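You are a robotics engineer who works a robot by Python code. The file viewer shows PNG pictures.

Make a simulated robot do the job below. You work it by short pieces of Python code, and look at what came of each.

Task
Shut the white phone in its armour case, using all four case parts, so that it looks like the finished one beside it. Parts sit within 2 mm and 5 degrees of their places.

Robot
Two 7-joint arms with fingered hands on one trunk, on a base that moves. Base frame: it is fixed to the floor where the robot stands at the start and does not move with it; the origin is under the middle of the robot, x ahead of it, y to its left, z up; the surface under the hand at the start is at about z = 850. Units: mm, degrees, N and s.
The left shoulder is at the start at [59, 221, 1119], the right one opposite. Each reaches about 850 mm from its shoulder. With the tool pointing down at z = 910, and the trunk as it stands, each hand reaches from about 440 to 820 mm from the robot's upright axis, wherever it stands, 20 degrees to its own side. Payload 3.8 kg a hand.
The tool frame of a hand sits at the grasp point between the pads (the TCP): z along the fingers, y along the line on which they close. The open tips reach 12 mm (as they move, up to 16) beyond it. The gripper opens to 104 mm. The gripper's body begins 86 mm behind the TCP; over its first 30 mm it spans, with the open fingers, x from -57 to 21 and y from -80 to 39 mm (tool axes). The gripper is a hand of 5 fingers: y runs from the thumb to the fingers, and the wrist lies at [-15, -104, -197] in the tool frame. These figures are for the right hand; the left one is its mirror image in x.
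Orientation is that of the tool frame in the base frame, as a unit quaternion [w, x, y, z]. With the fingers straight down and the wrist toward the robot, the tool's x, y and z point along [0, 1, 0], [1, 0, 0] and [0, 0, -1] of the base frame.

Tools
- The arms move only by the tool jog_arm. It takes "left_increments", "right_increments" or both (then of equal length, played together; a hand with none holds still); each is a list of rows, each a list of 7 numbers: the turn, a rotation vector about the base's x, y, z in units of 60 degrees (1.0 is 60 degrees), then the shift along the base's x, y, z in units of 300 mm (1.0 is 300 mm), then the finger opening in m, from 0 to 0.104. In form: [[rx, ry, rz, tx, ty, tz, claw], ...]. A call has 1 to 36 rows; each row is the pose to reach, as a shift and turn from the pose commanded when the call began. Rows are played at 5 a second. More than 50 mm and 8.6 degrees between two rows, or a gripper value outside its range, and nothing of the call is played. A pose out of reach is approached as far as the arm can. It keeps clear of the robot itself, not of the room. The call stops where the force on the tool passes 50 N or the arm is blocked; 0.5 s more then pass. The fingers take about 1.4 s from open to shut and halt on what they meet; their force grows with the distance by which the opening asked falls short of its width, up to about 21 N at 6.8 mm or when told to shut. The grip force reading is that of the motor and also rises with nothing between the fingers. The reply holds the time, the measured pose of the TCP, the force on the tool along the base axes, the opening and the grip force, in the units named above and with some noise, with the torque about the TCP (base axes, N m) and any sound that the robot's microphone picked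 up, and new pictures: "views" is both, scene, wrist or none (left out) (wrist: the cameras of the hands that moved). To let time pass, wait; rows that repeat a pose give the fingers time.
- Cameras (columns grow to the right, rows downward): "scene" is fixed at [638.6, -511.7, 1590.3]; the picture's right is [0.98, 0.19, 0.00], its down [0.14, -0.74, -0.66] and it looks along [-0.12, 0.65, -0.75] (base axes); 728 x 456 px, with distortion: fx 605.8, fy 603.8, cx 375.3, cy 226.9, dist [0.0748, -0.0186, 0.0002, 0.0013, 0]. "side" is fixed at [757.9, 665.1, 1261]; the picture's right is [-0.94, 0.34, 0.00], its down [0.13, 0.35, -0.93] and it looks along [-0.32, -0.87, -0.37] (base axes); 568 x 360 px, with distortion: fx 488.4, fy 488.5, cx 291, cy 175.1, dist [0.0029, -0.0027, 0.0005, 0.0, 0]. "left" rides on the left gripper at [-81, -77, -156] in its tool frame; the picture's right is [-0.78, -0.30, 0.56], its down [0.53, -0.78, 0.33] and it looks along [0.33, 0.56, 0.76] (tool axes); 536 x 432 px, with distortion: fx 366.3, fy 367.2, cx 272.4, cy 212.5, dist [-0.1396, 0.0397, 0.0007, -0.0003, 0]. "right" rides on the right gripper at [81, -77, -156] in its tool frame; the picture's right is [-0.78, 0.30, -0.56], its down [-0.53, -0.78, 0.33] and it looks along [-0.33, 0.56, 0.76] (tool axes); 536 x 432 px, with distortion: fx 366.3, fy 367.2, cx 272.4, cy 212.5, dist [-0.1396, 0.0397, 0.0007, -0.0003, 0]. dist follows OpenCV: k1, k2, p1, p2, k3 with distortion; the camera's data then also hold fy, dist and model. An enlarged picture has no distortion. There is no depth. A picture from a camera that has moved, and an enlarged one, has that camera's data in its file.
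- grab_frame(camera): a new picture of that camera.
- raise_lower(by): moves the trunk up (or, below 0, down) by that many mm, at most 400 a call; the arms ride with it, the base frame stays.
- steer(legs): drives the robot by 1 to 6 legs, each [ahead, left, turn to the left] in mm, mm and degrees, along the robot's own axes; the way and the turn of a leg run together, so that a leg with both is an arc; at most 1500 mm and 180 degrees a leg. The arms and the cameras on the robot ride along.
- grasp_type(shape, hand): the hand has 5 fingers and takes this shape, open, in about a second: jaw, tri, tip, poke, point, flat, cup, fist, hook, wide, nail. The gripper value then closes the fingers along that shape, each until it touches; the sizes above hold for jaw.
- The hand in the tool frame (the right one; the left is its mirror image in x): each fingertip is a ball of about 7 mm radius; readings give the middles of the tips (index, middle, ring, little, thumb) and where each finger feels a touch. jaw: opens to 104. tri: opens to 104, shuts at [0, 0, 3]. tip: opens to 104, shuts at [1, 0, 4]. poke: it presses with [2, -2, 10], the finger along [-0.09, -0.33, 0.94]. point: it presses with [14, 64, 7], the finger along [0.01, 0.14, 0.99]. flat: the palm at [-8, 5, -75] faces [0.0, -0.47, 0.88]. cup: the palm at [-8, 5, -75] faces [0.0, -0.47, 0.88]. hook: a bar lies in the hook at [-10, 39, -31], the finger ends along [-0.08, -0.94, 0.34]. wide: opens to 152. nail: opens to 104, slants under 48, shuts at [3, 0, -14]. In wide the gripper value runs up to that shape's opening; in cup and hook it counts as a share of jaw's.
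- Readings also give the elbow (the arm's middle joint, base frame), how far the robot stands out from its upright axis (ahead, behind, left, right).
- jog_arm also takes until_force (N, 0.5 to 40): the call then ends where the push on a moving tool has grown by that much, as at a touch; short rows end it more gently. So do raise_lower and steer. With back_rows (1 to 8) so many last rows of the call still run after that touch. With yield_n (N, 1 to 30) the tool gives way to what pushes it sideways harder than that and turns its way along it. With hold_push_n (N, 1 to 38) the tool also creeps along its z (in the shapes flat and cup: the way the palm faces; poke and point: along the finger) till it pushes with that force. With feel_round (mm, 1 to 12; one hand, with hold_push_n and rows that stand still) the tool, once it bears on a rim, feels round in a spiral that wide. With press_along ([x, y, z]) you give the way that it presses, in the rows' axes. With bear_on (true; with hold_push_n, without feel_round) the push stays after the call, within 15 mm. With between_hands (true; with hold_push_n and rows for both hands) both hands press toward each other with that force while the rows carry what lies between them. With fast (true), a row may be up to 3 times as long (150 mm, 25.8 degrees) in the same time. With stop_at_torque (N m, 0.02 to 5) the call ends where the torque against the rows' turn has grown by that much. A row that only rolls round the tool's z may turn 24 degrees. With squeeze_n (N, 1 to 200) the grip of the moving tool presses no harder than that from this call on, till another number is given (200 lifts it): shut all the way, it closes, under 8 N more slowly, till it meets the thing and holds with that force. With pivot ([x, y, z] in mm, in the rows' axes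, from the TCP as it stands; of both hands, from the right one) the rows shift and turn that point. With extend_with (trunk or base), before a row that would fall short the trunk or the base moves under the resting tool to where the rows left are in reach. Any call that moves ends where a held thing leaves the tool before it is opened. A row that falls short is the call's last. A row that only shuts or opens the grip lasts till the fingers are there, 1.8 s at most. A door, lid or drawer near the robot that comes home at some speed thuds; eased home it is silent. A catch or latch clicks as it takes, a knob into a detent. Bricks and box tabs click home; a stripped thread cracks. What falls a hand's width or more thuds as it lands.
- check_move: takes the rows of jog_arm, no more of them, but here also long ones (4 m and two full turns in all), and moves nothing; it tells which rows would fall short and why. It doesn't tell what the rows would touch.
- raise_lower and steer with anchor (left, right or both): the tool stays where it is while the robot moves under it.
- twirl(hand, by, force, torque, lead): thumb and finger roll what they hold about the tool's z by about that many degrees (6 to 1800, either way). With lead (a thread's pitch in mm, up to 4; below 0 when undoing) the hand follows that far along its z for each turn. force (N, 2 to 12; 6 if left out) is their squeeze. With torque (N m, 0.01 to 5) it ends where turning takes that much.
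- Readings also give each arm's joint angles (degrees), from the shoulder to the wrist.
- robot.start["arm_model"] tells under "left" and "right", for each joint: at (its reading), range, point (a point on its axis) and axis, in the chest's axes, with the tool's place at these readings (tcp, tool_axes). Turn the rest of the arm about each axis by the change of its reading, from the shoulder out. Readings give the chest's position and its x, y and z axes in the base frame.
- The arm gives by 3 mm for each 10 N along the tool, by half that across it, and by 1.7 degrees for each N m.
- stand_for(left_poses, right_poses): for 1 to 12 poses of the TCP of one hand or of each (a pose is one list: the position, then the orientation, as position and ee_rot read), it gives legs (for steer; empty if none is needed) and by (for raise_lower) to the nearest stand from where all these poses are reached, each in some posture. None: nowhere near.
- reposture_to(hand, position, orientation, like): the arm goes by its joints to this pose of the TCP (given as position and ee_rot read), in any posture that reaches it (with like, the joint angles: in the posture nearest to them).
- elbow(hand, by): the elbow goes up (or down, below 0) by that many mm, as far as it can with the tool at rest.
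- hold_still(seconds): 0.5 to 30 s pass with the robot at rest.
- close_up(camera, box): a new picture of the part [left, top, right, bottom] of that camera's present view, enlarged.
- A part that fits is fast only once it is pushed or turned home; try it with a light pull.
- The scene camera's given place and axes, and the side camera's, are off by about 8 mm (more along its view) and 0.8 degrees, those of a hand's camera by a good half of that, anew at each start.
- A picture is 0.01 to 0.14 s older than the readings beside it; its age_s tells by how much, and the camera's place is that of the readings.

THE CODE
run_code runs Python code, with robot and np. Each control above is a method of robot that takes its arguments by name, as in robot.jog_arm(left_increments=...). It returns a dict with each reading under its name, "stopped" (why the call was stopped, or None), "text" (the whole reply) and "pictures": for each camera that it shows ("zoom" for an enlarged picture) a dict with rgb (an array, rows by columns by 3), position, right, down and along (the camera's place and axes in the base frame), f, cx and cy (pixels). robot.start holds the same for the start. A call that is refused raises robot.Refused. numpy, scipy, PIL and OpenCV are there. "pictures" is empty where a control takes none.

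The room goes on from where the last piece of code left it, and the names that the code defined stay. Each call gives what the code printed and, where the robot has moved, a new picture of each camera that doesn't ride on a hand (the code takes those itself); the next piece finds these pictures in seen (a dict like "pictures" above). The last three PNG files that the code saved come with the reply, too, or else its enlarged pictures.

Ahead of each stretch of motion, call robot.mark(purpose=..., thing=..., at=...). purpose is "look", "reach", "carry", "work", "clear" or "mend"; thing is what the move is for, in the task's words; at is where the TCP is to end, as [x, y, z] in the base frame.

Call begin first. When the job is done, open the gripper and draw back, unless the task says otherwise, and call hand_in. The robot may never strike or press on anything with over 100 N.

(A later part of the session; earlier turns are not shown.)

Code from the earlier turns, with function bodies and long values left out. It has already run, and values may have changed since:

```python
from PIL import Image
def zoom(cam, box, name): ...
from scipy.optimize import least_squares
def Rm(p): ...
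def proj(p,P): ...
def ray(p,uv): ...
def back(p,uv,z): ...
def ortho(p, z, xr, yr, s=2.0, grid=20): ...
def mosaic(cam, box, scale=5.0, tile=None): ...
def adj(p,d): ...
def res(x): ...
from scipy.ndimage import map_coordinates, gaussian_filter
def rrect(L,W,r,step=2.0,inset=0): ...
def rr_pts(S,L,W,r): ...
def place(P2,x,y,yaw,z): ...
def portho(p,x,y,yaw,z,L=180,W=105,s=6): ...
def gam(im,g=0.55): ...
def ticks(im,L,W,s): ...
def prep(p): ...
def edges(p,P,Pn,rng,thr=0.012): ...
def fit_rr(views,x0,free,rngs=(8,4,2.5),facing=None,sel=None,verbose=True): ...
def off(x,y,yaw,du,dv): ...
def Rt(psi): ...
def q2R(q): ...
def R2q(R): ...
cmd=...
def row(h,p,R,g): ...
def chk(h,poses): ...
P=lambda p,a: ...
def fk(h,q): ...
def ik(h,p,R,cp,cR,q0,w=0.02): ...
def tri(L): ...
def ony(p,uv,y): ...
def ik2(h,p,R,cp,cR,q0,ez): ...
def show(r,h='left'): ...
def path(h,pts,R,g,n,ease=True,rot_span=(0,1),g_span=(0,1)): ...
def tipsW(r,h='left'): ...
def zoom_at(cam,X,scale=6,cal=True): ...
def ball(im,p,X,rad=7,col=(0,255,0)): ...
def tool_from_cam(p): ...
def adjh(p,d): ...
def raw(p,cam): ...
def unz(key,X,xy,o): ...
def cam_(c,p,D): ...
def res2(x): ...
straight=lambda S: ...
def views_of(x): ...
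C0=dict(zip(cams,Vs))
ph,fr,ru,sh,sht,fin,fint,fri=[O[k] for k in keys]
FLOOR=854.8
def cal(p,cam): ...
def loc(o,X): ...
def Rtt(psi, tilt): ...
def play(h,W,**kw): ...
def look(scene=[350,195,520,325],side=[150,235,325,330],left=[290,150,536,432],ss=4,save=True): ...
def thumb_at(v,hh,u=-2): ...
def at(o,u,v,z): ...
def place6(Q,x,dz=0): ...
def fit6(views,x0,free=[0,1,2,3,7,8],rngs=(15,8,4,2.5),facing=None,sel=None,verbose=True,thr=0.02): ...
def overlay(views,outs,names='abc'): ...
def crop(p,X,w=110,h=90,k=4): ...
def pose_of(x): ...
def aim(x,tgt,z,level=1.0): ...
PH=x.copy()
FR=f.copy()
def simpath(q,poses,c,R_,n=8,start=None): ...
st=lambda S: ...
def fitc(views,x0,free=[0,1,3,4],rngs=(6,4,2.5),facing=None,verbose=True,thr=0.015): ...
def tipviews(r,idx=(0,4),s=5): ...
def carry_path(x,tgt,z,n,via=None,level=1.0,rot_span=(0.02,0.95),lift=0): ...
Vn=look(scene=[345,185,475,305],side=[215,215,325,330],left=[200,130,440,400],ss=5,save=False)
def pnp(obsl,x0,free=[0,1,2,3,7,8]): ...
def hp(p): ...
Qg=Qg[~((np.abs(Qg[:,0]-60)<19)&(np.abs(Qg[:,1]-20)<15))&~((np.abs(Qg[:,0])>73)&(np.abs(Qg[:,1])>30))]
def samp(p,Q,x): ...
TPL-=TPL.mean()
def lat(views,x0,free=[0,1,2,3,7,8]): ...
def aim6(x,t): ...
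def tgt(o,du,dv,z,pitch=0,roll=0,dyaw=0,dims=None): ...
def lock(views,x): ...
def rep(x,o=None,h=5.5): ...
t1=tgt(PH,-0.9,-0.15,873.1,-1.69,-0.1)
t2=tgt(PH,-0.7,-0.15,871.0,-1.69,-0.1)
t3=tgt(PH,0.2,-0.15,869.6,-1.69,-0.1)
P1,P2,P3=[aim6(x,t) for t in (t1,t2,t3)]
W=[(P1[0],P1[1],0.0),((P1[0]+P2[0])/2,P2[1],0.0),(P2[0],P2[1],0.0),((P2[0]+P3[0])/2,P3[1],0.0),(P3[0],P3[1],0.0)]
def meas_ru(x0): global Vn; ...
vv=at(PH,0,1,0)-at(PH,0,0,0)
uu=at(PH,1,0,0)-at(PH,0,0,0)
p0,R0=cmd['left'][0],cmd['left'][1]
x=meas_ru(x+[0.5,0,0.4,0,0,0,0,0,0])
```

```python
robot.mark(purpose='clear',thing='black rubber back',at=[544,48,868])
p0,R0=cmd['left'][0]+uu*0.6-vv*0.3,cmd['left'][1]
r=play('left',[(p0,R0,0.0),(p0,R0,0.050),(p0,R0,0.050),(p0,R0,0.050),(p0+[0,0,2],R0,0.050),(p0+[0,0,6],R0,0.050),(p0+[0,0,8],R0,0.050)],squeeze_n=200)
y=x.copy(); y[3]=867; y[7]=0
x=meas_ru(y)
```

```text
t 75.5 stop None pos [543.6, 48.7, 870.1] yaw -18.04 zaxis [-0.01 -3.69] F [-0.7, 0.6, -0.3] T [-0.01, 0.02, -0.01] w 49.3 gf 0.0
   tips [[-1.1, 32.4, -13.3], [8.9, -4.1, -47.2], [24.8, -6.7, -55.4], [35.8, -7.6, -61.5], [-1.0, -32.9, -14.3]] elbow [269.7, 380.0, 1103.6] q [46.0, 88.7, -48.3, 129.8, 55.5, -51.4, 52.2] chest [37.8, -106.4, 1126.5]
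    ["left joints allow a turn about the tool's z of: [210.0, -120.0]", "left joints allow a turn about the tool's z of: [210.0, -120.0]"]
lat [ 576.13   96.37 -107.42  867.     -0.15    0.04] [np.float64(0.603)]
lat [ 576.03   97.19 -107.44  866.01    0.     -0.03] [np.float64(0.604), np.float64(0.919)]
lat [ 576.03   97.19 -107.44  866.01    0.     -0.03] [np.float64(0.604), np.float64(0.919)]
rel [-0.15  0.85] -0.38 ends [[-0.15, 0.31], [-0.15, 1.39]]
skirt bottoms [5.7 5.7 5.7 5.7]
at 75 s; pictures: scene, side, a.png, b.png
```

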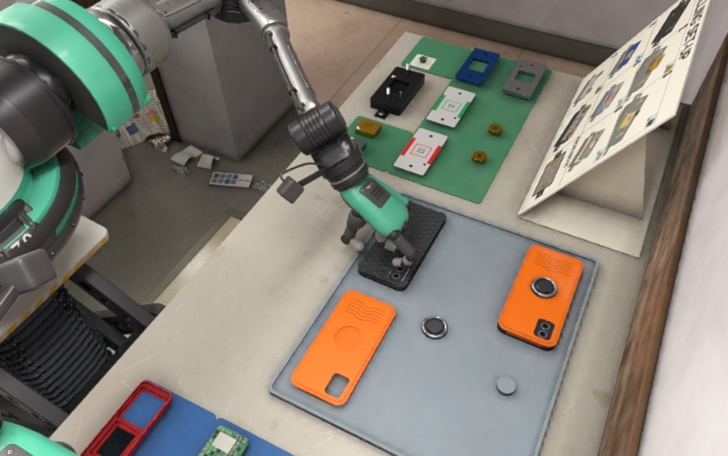

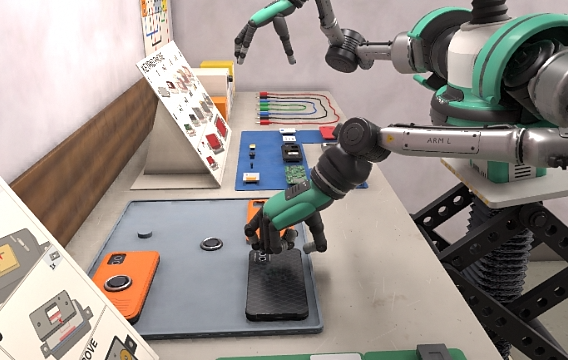

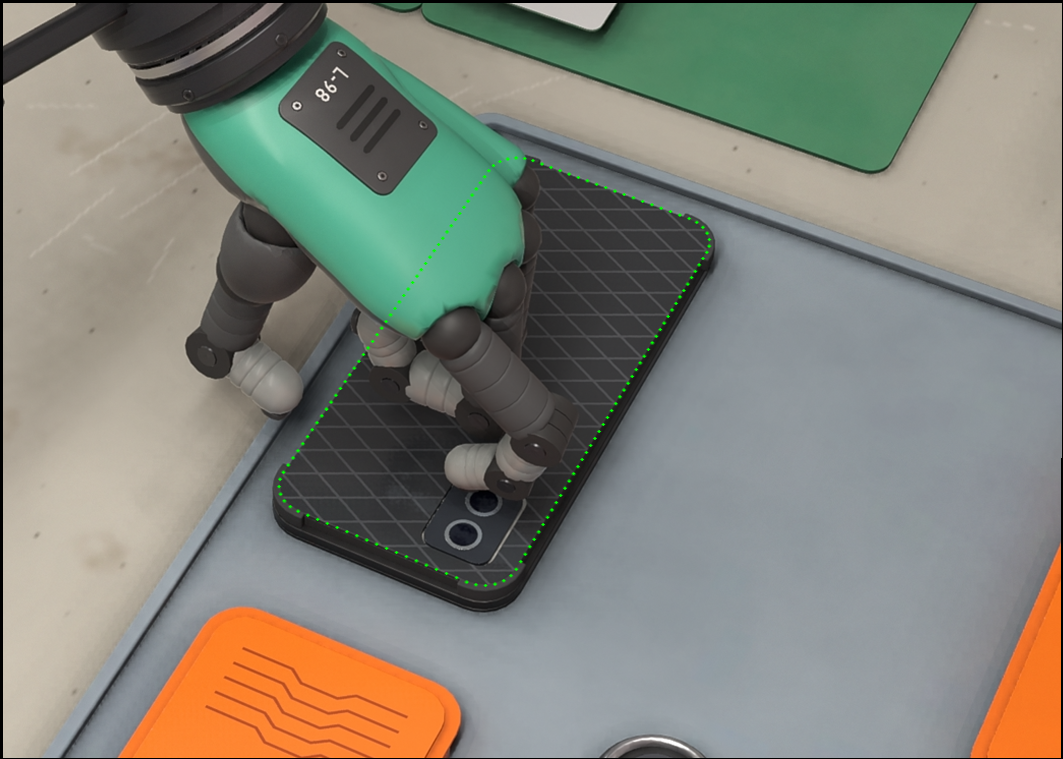

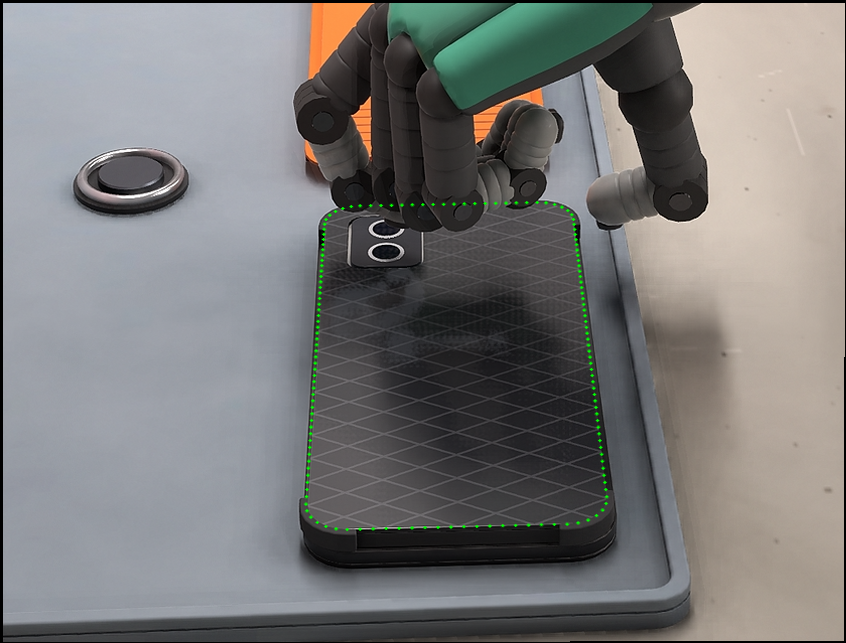

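```python
RS=x.copy()
a,b=Vn; Rtool=q2R(r['left_ee_rot']); T=tipsW(r)
def dip(capS,capD,half=8.0):
    def r_(X): return np.r_[proj(a,X-Rtool[:,0]*half)-capS,proj(b,X+Rtool[:,0]*half)-capD]
    s=least_squares(r_,T[4]); return s.x,np.round(s.fun,1)
Xb,e=tri([(a,(279,391)),(b,(612,196))]); print('thumb ball',np.round(Xb,1),e,np.round(T[4],1))
Xd,e=dip((208,356),(680,201)); print('thumb joint rel ball (tool)',np.round(Rtool.T@(Xd-Xb),1),e)
Xd,e=dip((505,484),(352,190),7.3); print('index joint rel tip (tool)',np.round(Rtool.T@(Xd-T[0]),1),e)
# tray rim
V4=[C0['scene'],C0['side'],C0['left'],C0['right']]
cs=[tri([(C0['scene'],u1),(C0['side'],u2)]) for u1,u2 in [((762,100),(1376,790)),((108,1075),(1250,79))]]
print(cs, [np.round(loc(sh,c[0]),1) for c in cs])
ims=[ticks(gam(portho(C0[c],*off(*sh[:3],50,-50),sh[2],859,100,50,8),0.8),100,50,8) for c in ('scene','side','right')]
Image.fromarray(np.vstack(ims)).save('a.png')
```

```text
thumb ball [512.1  58.8 882.7] [array([-2.1, -1.1]), array([-2.2,  0.8])] [512.   58.9 883.8]
thumb joint rel ball (tool) [  4.3 -21.1  -7.1] [ 2.5  1.4  2.6 -1. ]
index joint rel tip (tool) [ 1.  14.4 -7.1] [-1.9 -0.8 -2.1  0.5]
[(array([555.34672431, 209.30535869, 857.50148932]), [array([-3.8, -1.9]), array([-6. ,  2.1])]), (array([ 439.8388309 , -176.44116375,  857.45557878]), [array([-1.7, -1. ]), array([-1.3,  0.5])])] [array([-302.3,  -56. ]), array([100.4, -57.6])]
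at 75 s; pictures: a.png
```

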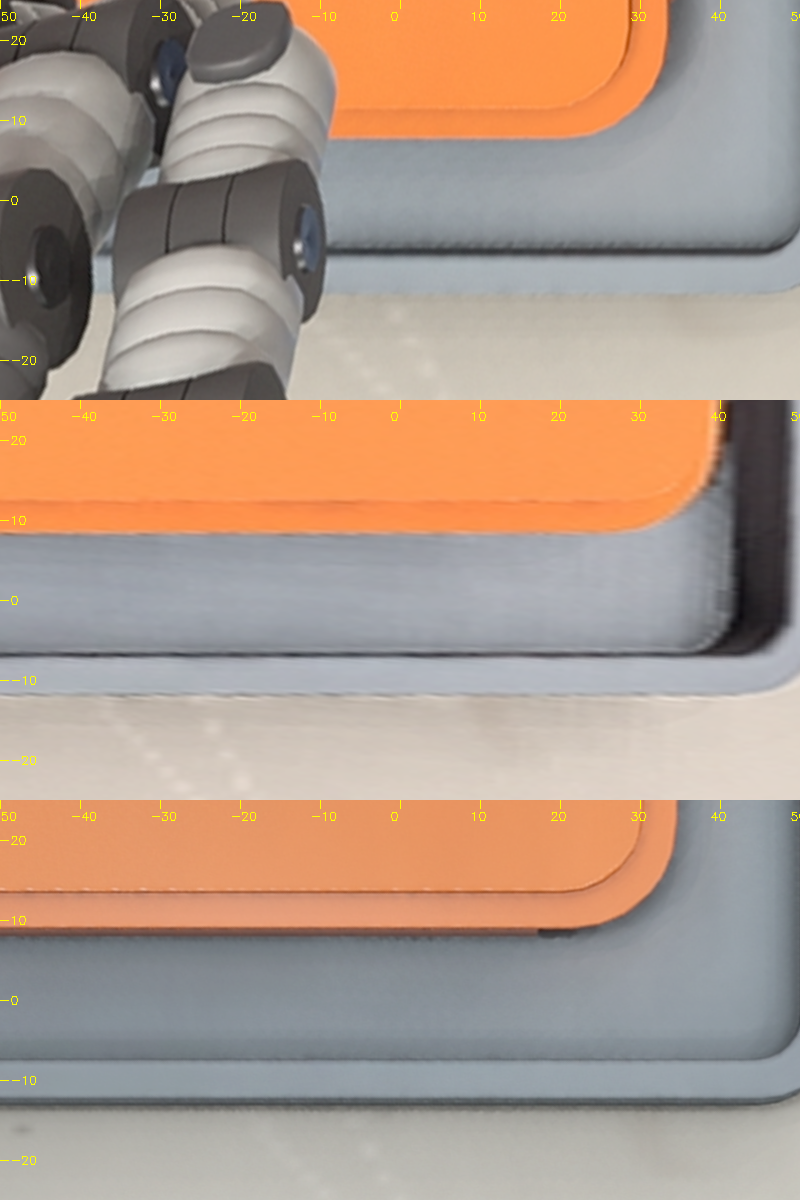

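```python
SH=np.array([*sh,0,0]); psi=SH[2]+90; Rg=Rt(psi)
pg=at(SH,53.5,-16.45,851.5)
robot.mark(purpose='reach',thing='orange shell',at=[float(v) for v in pg])
W=path('left',[cmd['left'][0]+[0,0,18],pg+[0,0,40],pg+[0,0,14]],Rg,0.050,11)
print(robot.check_move(left_increments=[row('left',*w) for w in W])['text'])
r=play('left',W)
T=tipsW(r); print(np.round(np.c_[loc(SH,T[[0,4]]),T[[0,4],2]-FLOOR],1))
Vn=look(scene=[270,280,410,420],side=[225,170,330,255],left=[200,130,440,400],ss=5,save=False)
xa=fit6(Vn[:2],SH,free=[0,1,2],facing=-1,rngs=(4,2.5)); xb=fit6(Vn[2:],SH,free=[0,1,2],rngs=(12,8,4,2.5))
print(np.round(loc(xb,T[[0,4]]),1))
for v in Vn:
    for Y in T[[0,4]]: ball(v['rgb'],v,Y,col=(255,0,255))
overlay(Vn,[(SH,(0,255,0))])
```

```text
every row is in reach
left fingertips at the last pose, as now bent (base frame): [[522.0, -154.0, 879.0], [490.0, -134.0, 913.0], [491.0, -117.0, 922.0], [494.0, -107.0, 928.0], [459.0, -135.0, 880.0]]
t 78.0 stop None pos [491.8, -144.1, 868.0] yaw -16.42 zaxis [ 0.43 -0.39] F [0.3, 1.0, 0.6] T [-0.02, 0.03, 0.0] w 49.3 gf 0.0
   tips [[-1.1, 32.4, -13.3], [8.9, -4.1, -47.2], [24.8, -6.7, -55.4], [35.8, -7.6, -61.5], [-1.0, -32.9, -14.3]] elbow [380.5, 232.4, 978.4] q [58.8, 43.8, -60.5, 127.9, 31.3, -91.8, 68.1] chest [36.1, -105.9, 1126.7]
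    ["left joints allow a turn about the tool's z of: [240.0, -90.0]", "left joints allow a turn about the tool's z of: [240.0, -90.0]"]
[[ 55.7  15.4  26.8]
 [ 55.6 -49.9  27.2]]
[ 523.49  -96.51 -106.46  861.52    0.      0.  ] n 240 med 0.24
[ 525.45  -96.01 -106.54  861.52    0.      0.  ] n 100 med 0.26
[[ 56.7  13.7]
 [ 56.7 -51.6]]
at 78 s; pictures: scene, side, a.png, b.png, c.png
```

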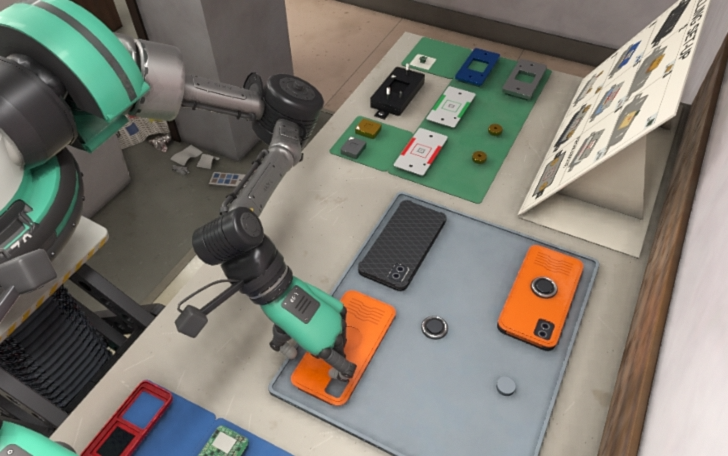

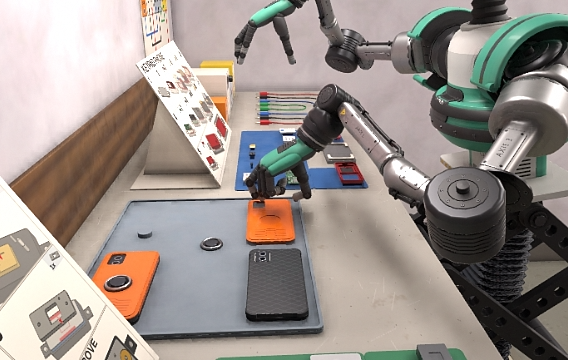

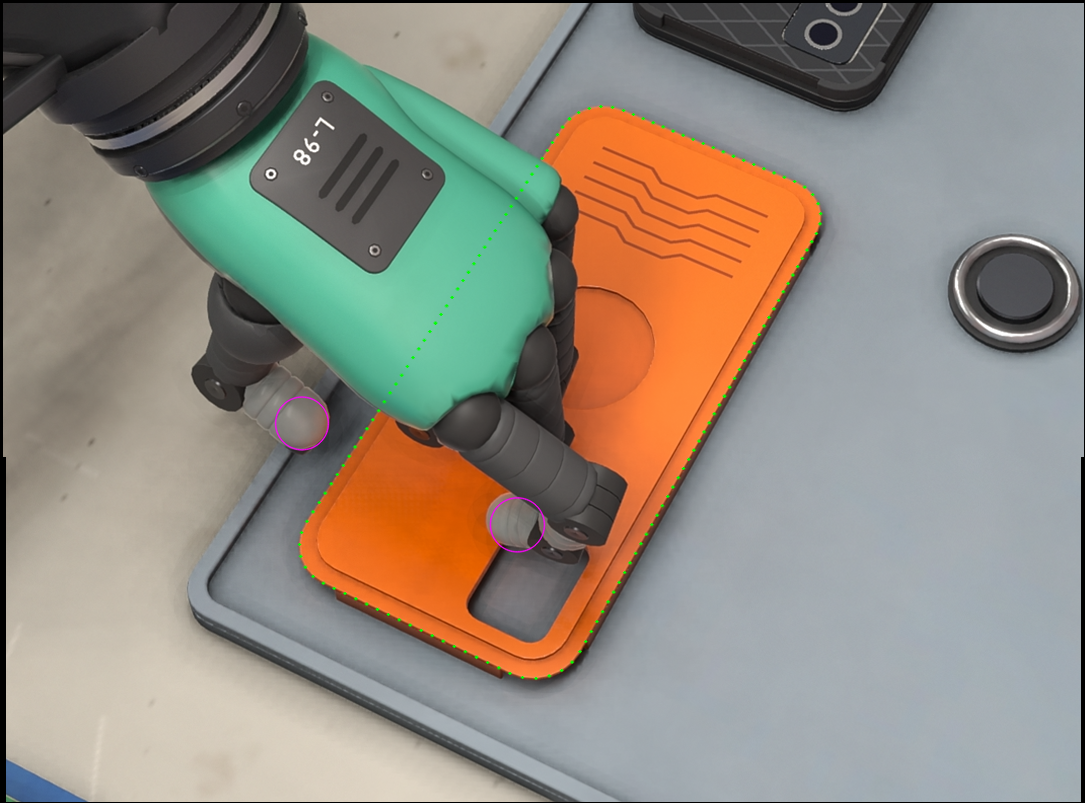

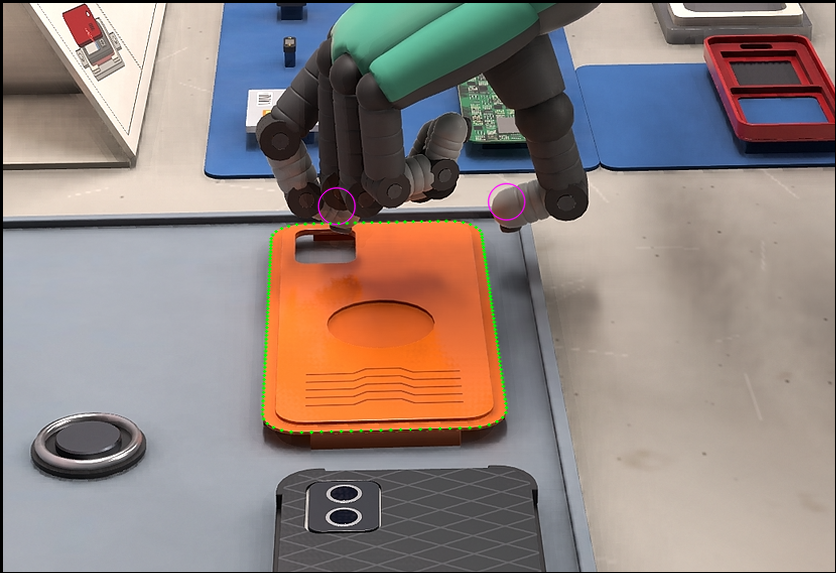

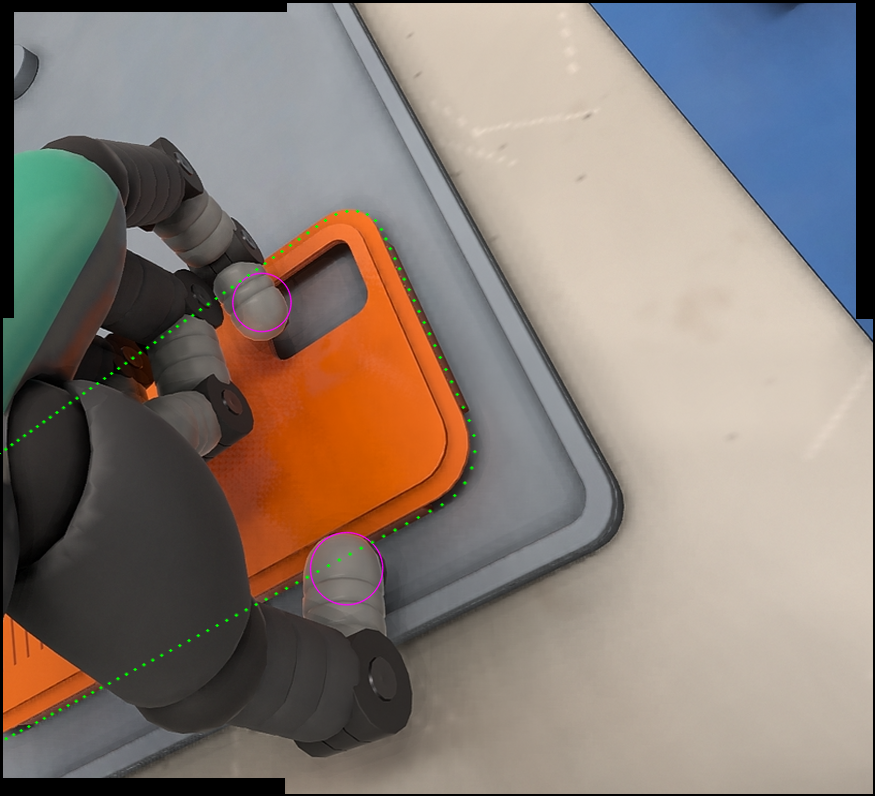

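```python
us=at(SH,1,0,0)-at(SH,0,0,0); vs=at(SH,0,1,0)-at(SH,0,0,0)
p1=cmd['left'][0]-2.5*us+1.8*vs
W=[(np.array([p1[0],p1[1],z]),Rg,0.050) for z in (863.5,860,856,853,850.7,849.5)]
r=play('left',W,until_force=2)
T=tipsW(r); print(np.round(np.c_[loc(SH,T[[0,4]]),T[[0,4],2]-FLOOR],1))
tipviews(r)
```

```text
t 79.8 stop stopped in row 6 (left hand): the force on the tool changed by as much as was asked; the commanded pose now lies on the row's line, as far along as the tool got pos [492.2, -141.0, 852.7] yaw -16.42 zaxis [ 0.43 -0.39] F [-0.6, -0.4, 0.4] T [0.01, 0.01, 0.0] w 50.4 gf 0.0
   tips [[-1.5, 32.0, -12.1], [8.9, -4.1, -47.2], [24.8, -6.7, -55.4], [35.8, -7.6, -61.5], [-1.2, -32.6, -13.3]] elbow [377.6, 239.5, 977.7] q [57.2, 44.7, -61.2, 127.4, 29.8, -89.6, 68.1] chest [36.0, -105.9, 1126.6]
    ["left joints allow a turn about the tool's z of: [240.0, -90.0]", "stopped in row 6 (left hand): the force on the tool changed by as much as was asked; the commanded pose now lies on the row's line, as far along as the tool got", "left joints allow a turn about the tool's z of: [240.0, -90.0]"]
[[ 53.   14.5  10.3]
 [ 52.8 -50.1  10.9]]
at 80 s; pictures: scene, side, a.png, b.png
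```

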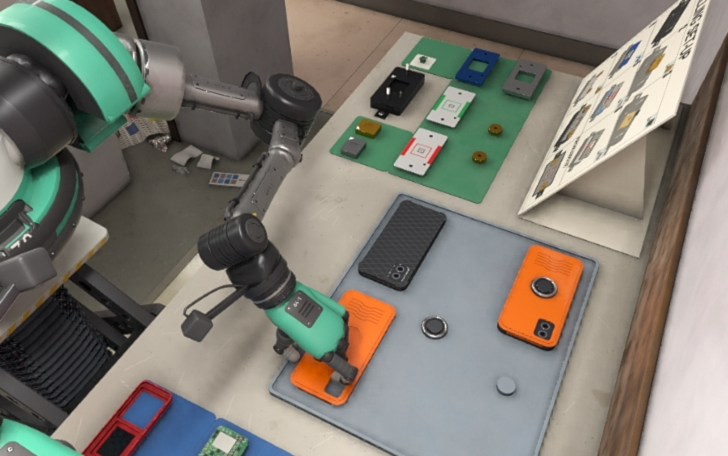

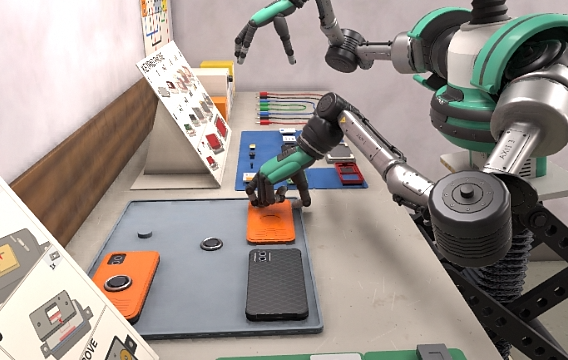

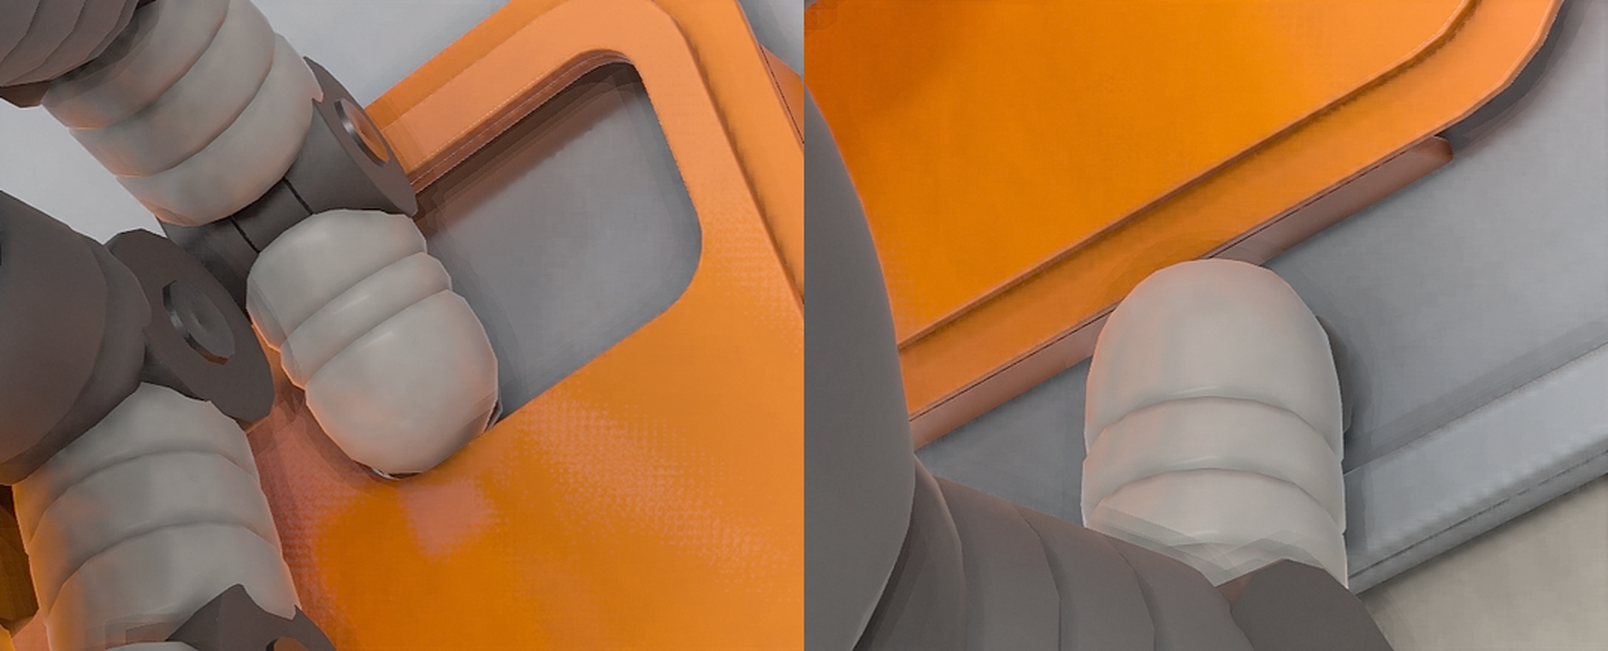

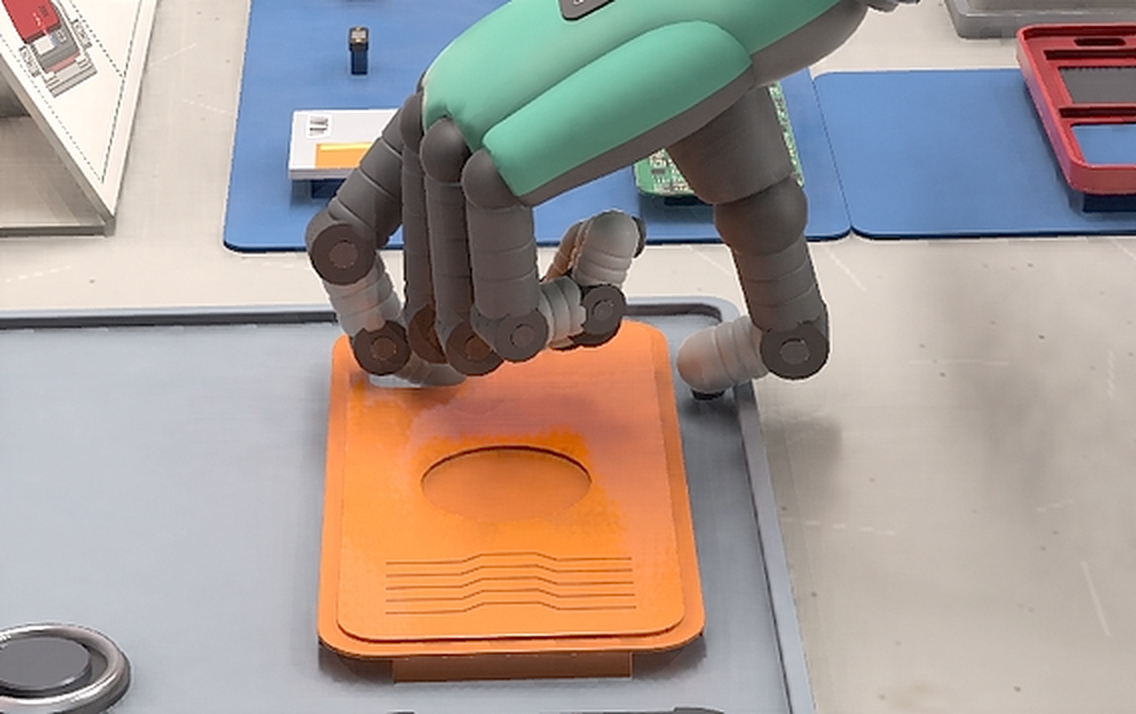

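```python
p0=np.array(r['left_position'])+1.2*vs+[0,0,-0.4]; R0=cmd['left'][1]
r=play('left',[(p0,R0,0.0)]*4,squeeze_n=12)
T=tipsW(r); print(np.round(np.c_[loc(SH,T[[0,4]]),T[[0,4],2]-FLOOR],1))
if r['left_grasp_force']>3 and r['left_grip_width']>38:
    robot.mark(purpose='carry',thing='orange shell onto the rubber back',at=[float(v) for v in at(RS,53.5,-16.5,862)])
    r=play('left',[(p0+[0,0,dz],R0,0.0) for dz in (1,2,3.5,6,9,13,17,20,21)])
Vn=look(scene=[270,270,410,420],side=[225,160,330,255],left=None,ss=5,save=False)
x=fit6(Vn,SH+[0,0,0,r['left_position'][2]-852.5,0,0,0,0,0],facing=-1,rngs=(20,12,8,4,2.5))
overlay(Vn,[(x,(0,255,0))])
```

```text
t 81.2 stop None pos [493.9, -141.8, 852.8] yaw -16.42 zaxis [ 0.43 -0.39] F [0.0, 0.1, 1.3] T [0.0, -0.01, -0.02] w 42.0 gf 10.6
   tips [[-0.8, 28.2, -14.0], [8.9, -3.0, -55.0], [24.5, -5.7, -61.8], [36.6, -6.6, -67.2], [-1.2, -30.0, -13.5]] elbow [377.5, 239.3, 975.2] q [57.3, 44.6, -61.1, 127.2, 29.9, -89.6, 67.9] chest [35.8, -105.9, 1126.7]
    ["left joints allow a turn about the tool's z of: [240.0, -90.0]", 'left_mean force: [-0.14, 0.1, 0.94]', 'left_touch: [[3.4, 24.1, -8.3], None, None, None, [1.5, -24.7, -6.8]]', "left joints allow a turn about the tool's z of: [240.0, -90.0]"]
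[[ 52.6  12.5  12.3]
 [ 53.  -45.7  11.2]]
t 83.5 stop None pos [494.3, -142.2, 873.6] yaw -16.42 zaxis [ 0.57 -0.  ] F [0.1, 0.1, -0.8] T [0.03, -0.01, 0.01] w 41.9 gf 12.0
   tips [[-1.7, 28.2, -13.0], [9.3, -2.7, -59.3], [26.0, -4.0, -64.8], [36.9, -6.1, -70.0], [-1.6, -30.3, -14.3]] elbow [380.6, 235.1, 979.1] q [59.2, 43.5, -59.4, 127.7, 32.1, -92.9, 67.1] chest [36.1, -105.9, 1126.7]
    ["left joints allow a turn about the tool's z of: [240.0, -90.0]", 'left_touch: [[1.3, 23.9, -8.1], None, None, None, [0.1, -25.1, -5.7]]', "left joints allow a turn about the tool's z of: [240.0, -90.0]"]
[ 522.26  -97.71 -105.8   880.53   -1.44    0.37] n 214 med 0.22
at 84 s; pictures: scene, side, a.png, b.png
```

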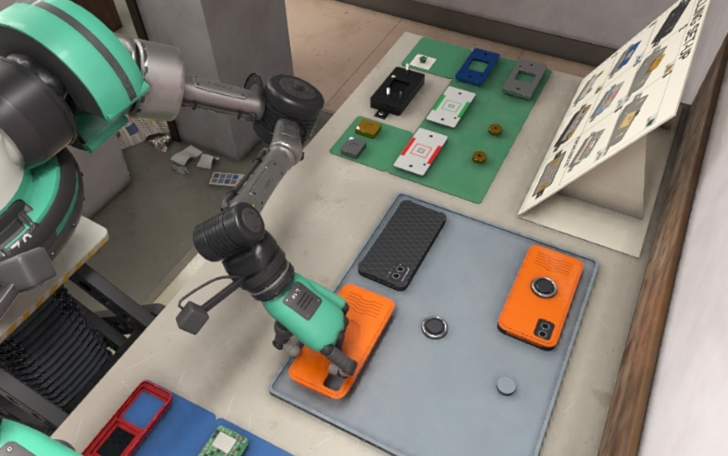

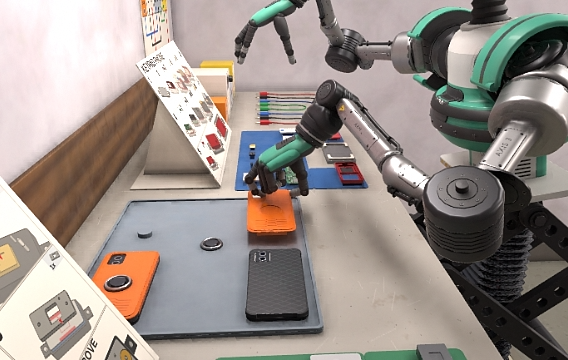

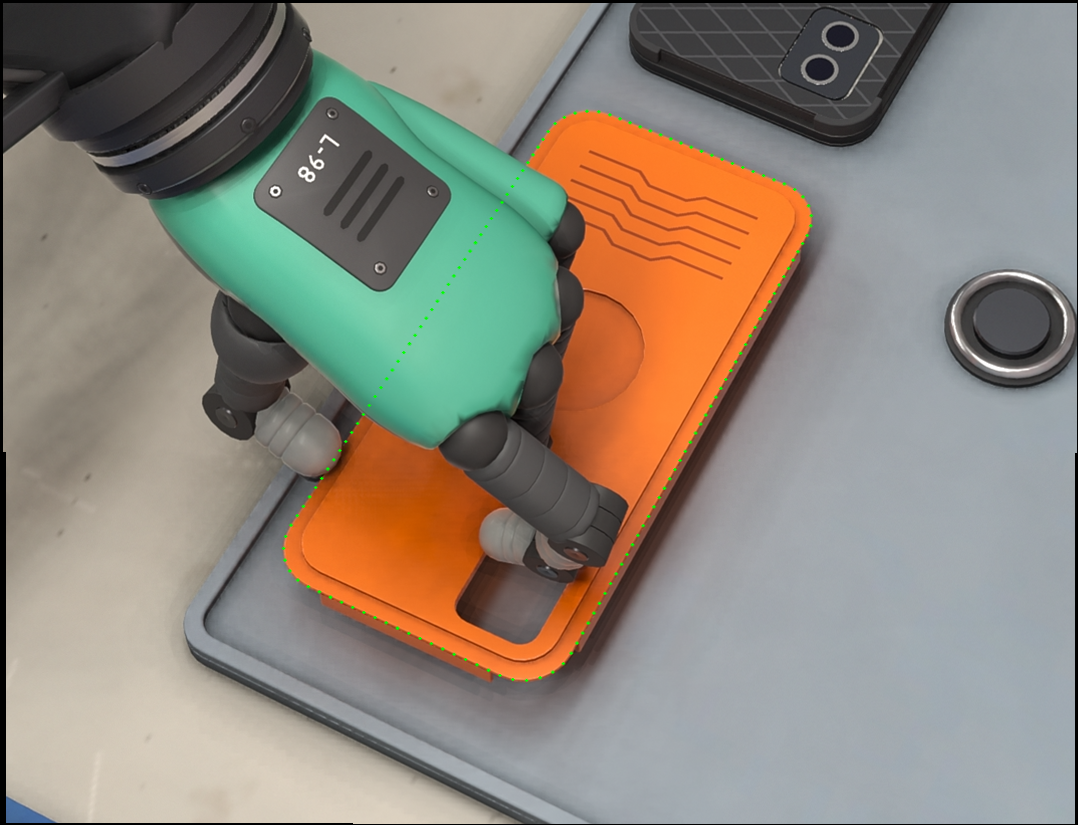

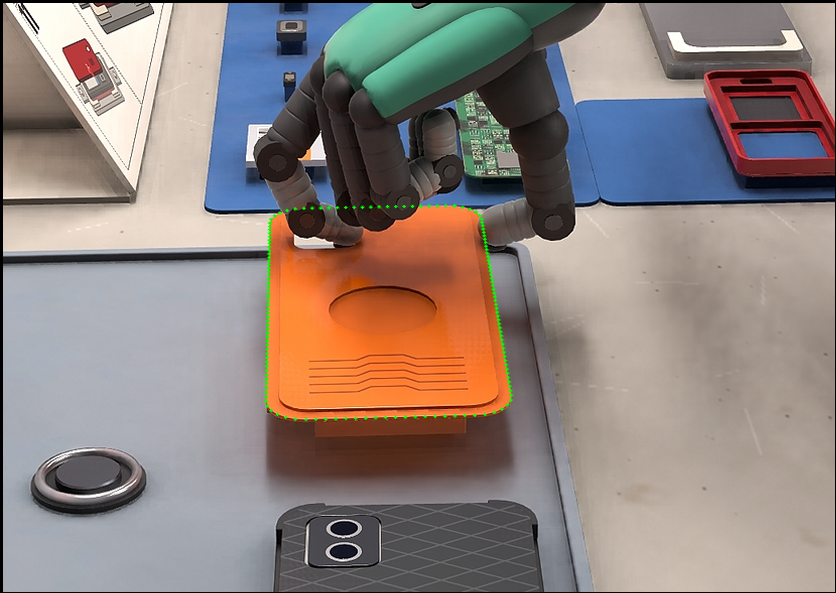

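```python
robot.mark(purpose='carry',thing='orange shell onto the rubber back',at=[544,49,864])
t=tgt(RS,0,0,878.3,-1.5,0,dims=sh[4:])
pt,Rr=aim6(x,t); p0=cmd['left'][0]
W=path('left',[p0+[3,10,10],pt+[-3,-10,12],pt],Rr,0.0,14)
r=play('left',W)
def meas_sh(x0,rngs=(20,12,8,4,2.5)):
    global Vn
    Vn=look(scene=[345,185,475,305],side=[215,215,325,330],left=None,ss=5,save=False)
    # orange-only images make the outline unambiguous
    x=fit6(Vn,x0,facing=-1,rngs=rngs,thr=0.03)
    y=fit6(Vn,[x[0],x[1],x[2],x[3]+1.45,*sht[4:],x[7],x[8]],rngs=(3,2),thr=0.012)
    rep(x,RS,6.7); overlay(Vn,[(x,(0,255,0)),(y,(0,0,255))]); return x
x=meas_sh(t)
```

```text
t 86.8 stop None pos [547.6, 54.3, 872.7] yaw -18.23 zaxis [-0.05 -0.32] F [1.3, 0.6, 0.1] T [0.01, 0.02, 0.04] w 42.1 gf 12.6
   tips [[-1.1, 29.5, -12.8], [9.3, -2.7, -59.3], [26.0, -4.0, -64.8], [36.9, -6.1, -70.0], [-1.3, -29.1, -14.8]] elbow [273.0, 378.6, 1099.8] q [46.3, 86.8, -47.0, 129.4, 54.9, -56.3, 50.1] chest [36.0, -105.8, 1126.8]
    ["left joints allow a turn about the tool's z of: [210.0, -120.0]", 'left_touch: [[1.9, 25.1, -6.8], None, None, None, [2.0, -25.2, -6.4]]', "left joints allow a turn about the tool's z of: [210.0, -120.0]"]
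[ 579.42   97.89 -108.63  876.58   -3.05   -1.09] n 210 med 0.24
[ 579.15   97.27 -108.63  878.07   -2.68   -1.07] n 329 med 0.22
rel [-1.68  3.03] -1.19 ends [[-1.46, 1.24], [-1.19, 4.55]]
skirt bottoms [18.6 10.1 20.  11.5]
at 87 s; pictures: scene, side, a.png, b.png
```

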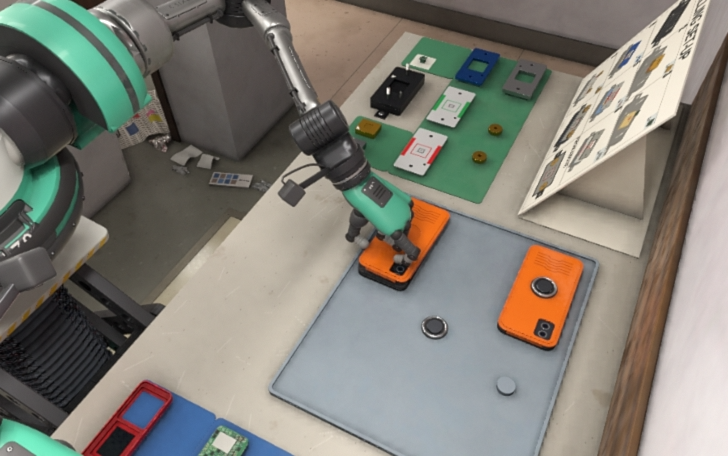

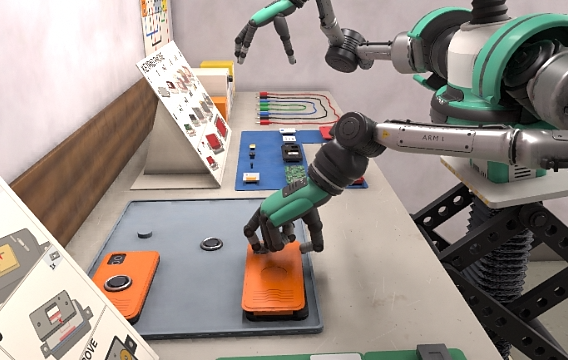

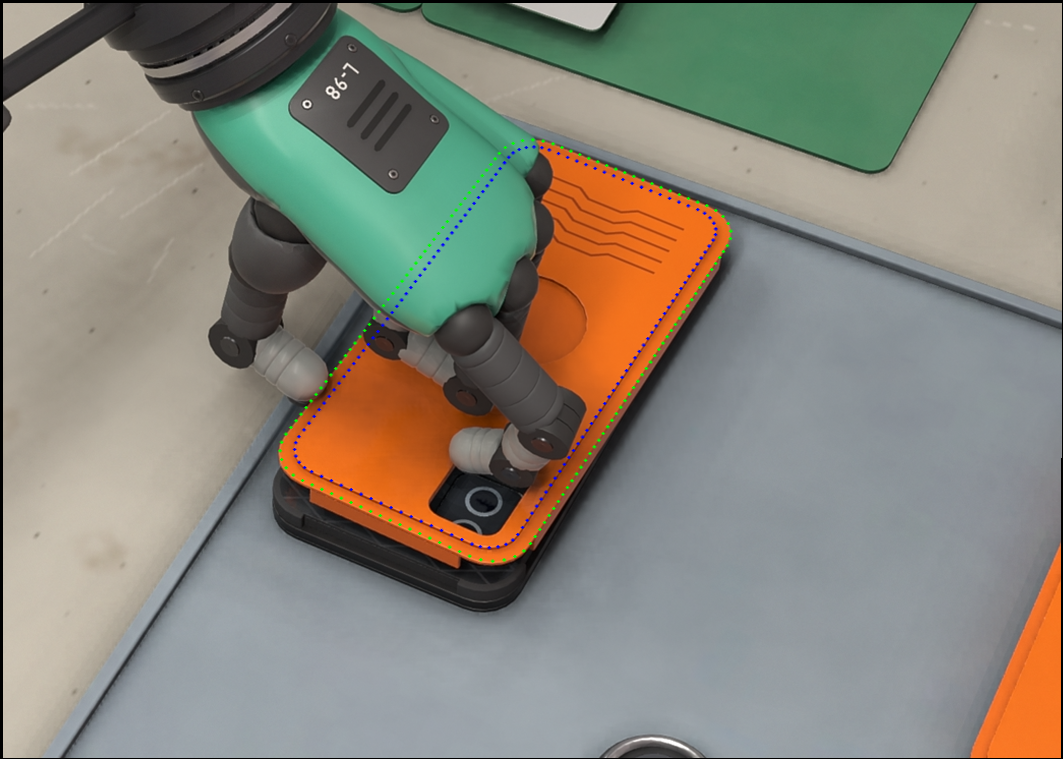

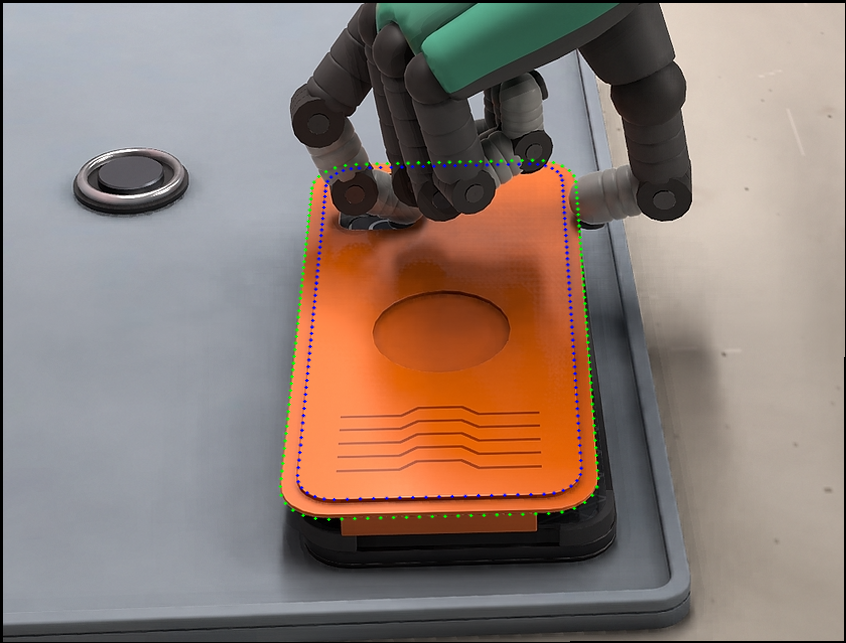

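```python
def contours_sh():
    Cs=[]
    Q,N=rr_pts(rrect(*sh[4:7]),*sh[4:7]); Cs.append((Q,N,0,-1))
    Q,N=rr_pts(rrect(*sht[4:7]),*sht[4:7]); Cs.append((Q,N,1.47,None))
    a=np.linspace(0,2*np.pi,60,endpoint=False); N=np.c_[np.cos(a),np.sin(a)]; Cs.append((N*19.5+[-8,0],N,1.47,None))
    return Cs
U,Vv=np.meshgrid(np.arange(-73,-39,0.25),np.arange(-30,30,0.4)); Qs=np.c_[U.ravel(),Vv.ravel()]
def samps(p,Q,x):
    uv=proj(p,place6(Q,x,1.47)); return map_coordinates(hp(p),[uv[:,1],uv[:,0]],order=1,cval=0)
TPS=samps(C0['scene'],Qs,SH); TPS-=TPS.mean()
def fit_sh(views,x0,rngs=(4,2.5,2),free=[0,1,2,3,7,8]):
    x=np.array(x0,float); Cs=contours_sh()
    for rng in rngs:
        E=[]
        for Q,N,dz,fc in Cs:
            P,Pn=place6(Q,x,dz),place6(Q+N,x,dz)
            for p in views:
                e,n,ok=edges(p,P,Pn,rng,0.015)
                if fc: ok&=((np.array(p['position'])-P)*(Pn-P)).sum(1)*fc>0
                E.append((p,Q[ok],dz,e[ok],n[ok]))
        def r_(v):
            y=x.copy(); y[free]=v
            return np.concatenate([((proj(p,place6(Q,y,dz))-e)*n).sum(1) for p,Q,dz,e,n in E])
        s=least_squares(r_,x[free],loss='cauchy',f_scale=0.7); x[free]=s.x
    print('sh',np.round(x[[0,1,2,3,7,8]],2),len(s.fun),round(np.median(np.abs(s.fun)),2),'lines',[round(float((samps(p,Qs,x)*TPS).mean()/TPS.var()),2) for p in views])
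    return x
x=fit_sh(Vn,[579.2,97.4,-108.63,876.6,*sh[4:],-2.7,-1.07]); rep(x,RS,6.7)
print('reference check',end=' '); _=fit_sh([C0['scene'],C0['side']],SH)
```

```text
sh [ 579.16   97.26 -108.64  876.63   -2.67   -1.05] 622 0.25 lines [0.79, 0.79]
rel [-1.    2.96] -1.2 ends [[-0.8, 1.17], [-0.59, 4.5]]
skirt bottoms [18.2 10.7 19.5 12.1]
reference check sh [ 523.46  -96.45 -106.43  861.47   -0.05   -0.07] 759 0.24 lines [0.98, 0.6]
at 87 s; pictures: none, as the robot has not moved
```

```python
t=tgt(RS,-0.8,0,876.5,-2.2,0,dims=sh[4:])
pt,Rr=aim6(x,t); print(np.round(pt-cmd['left'][0],2))
r=play('left',path('left',[pt],Rr,0.0,4))
def meas_sh(x0,rngs=(12,8,4)):
    global Vn
    Vn=look(scene=[345,185,475,305],side=[215,215,325,330],left=None,ss=5,save=False)
    # lock on the printed lines and the outline
    best=None
    for du in np.arange(-2.5,2.6,0.5):
        for dv in np.arange(-3,3.1,1):
            for dz in np.arange(-4,4.1,0.5):
                y=np.array(x0,float); y[:2]=off(*x0[:3],du,dv); y[3]+=dz
                c=sum((samps(p,Qs[::7],y)*TPS[::7]).mean() for p in Vn)
                if best is None or c>best[0]: best=(c,y)
    x=fit_sh(Vn,best[1],rngs=(8,5,3,2))
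    rep(x,RS,6.7); overlay(Vn,[(x,(0,255,0))]); return x
x=meas_sh(t)
```

```text
[-1.84 -0.   -0.87]
t 87.8 stop None pos [545.3, 53.5, 871.9] yaw -16.99 zaxis [ 1.03 -0.24] F [-0.6, -0.1, 0.0] T [-0.01, 0.01, 0.0] w 42.1 gf 11.9
   tips [[-1.1, 29.5, -12.8], [9.3, -2.7, -59.3], [26.0, -4.0, -64.8], [36.9, -6.1, -70.0], [-1.3, -29.1, -14.8]] elbow [271.3, 383.2, 1101.2] q [45.8, 87.3, -47.3, 130.7, 52.1, -56.5, 53.3] chest [36.0, -105.8, 1126.8]
    ["left joints allow a turn about the tool's z of: [220.0, -110.0]", 'left_touch: [[2.3, 25.0, -7.5], None, None, None, [1.9, -24.0, -5.8]]', "left joints allow a turn about the tool's z of: [220.0, -110.0]"]
sh [ 575.85   97.86 -107.47  876.29   -2.44   -0.13] 614 0.25 lines [0.8, 0.76]
rel [-0.58 -0.37] -0.02 ends [[-0.37, -0.42], [-0.22, -0.35]]
skirt bottoms [18.1 11.3 18.3 11.5]
at 88 s; pictures: scene, side, a.png, b.png
```

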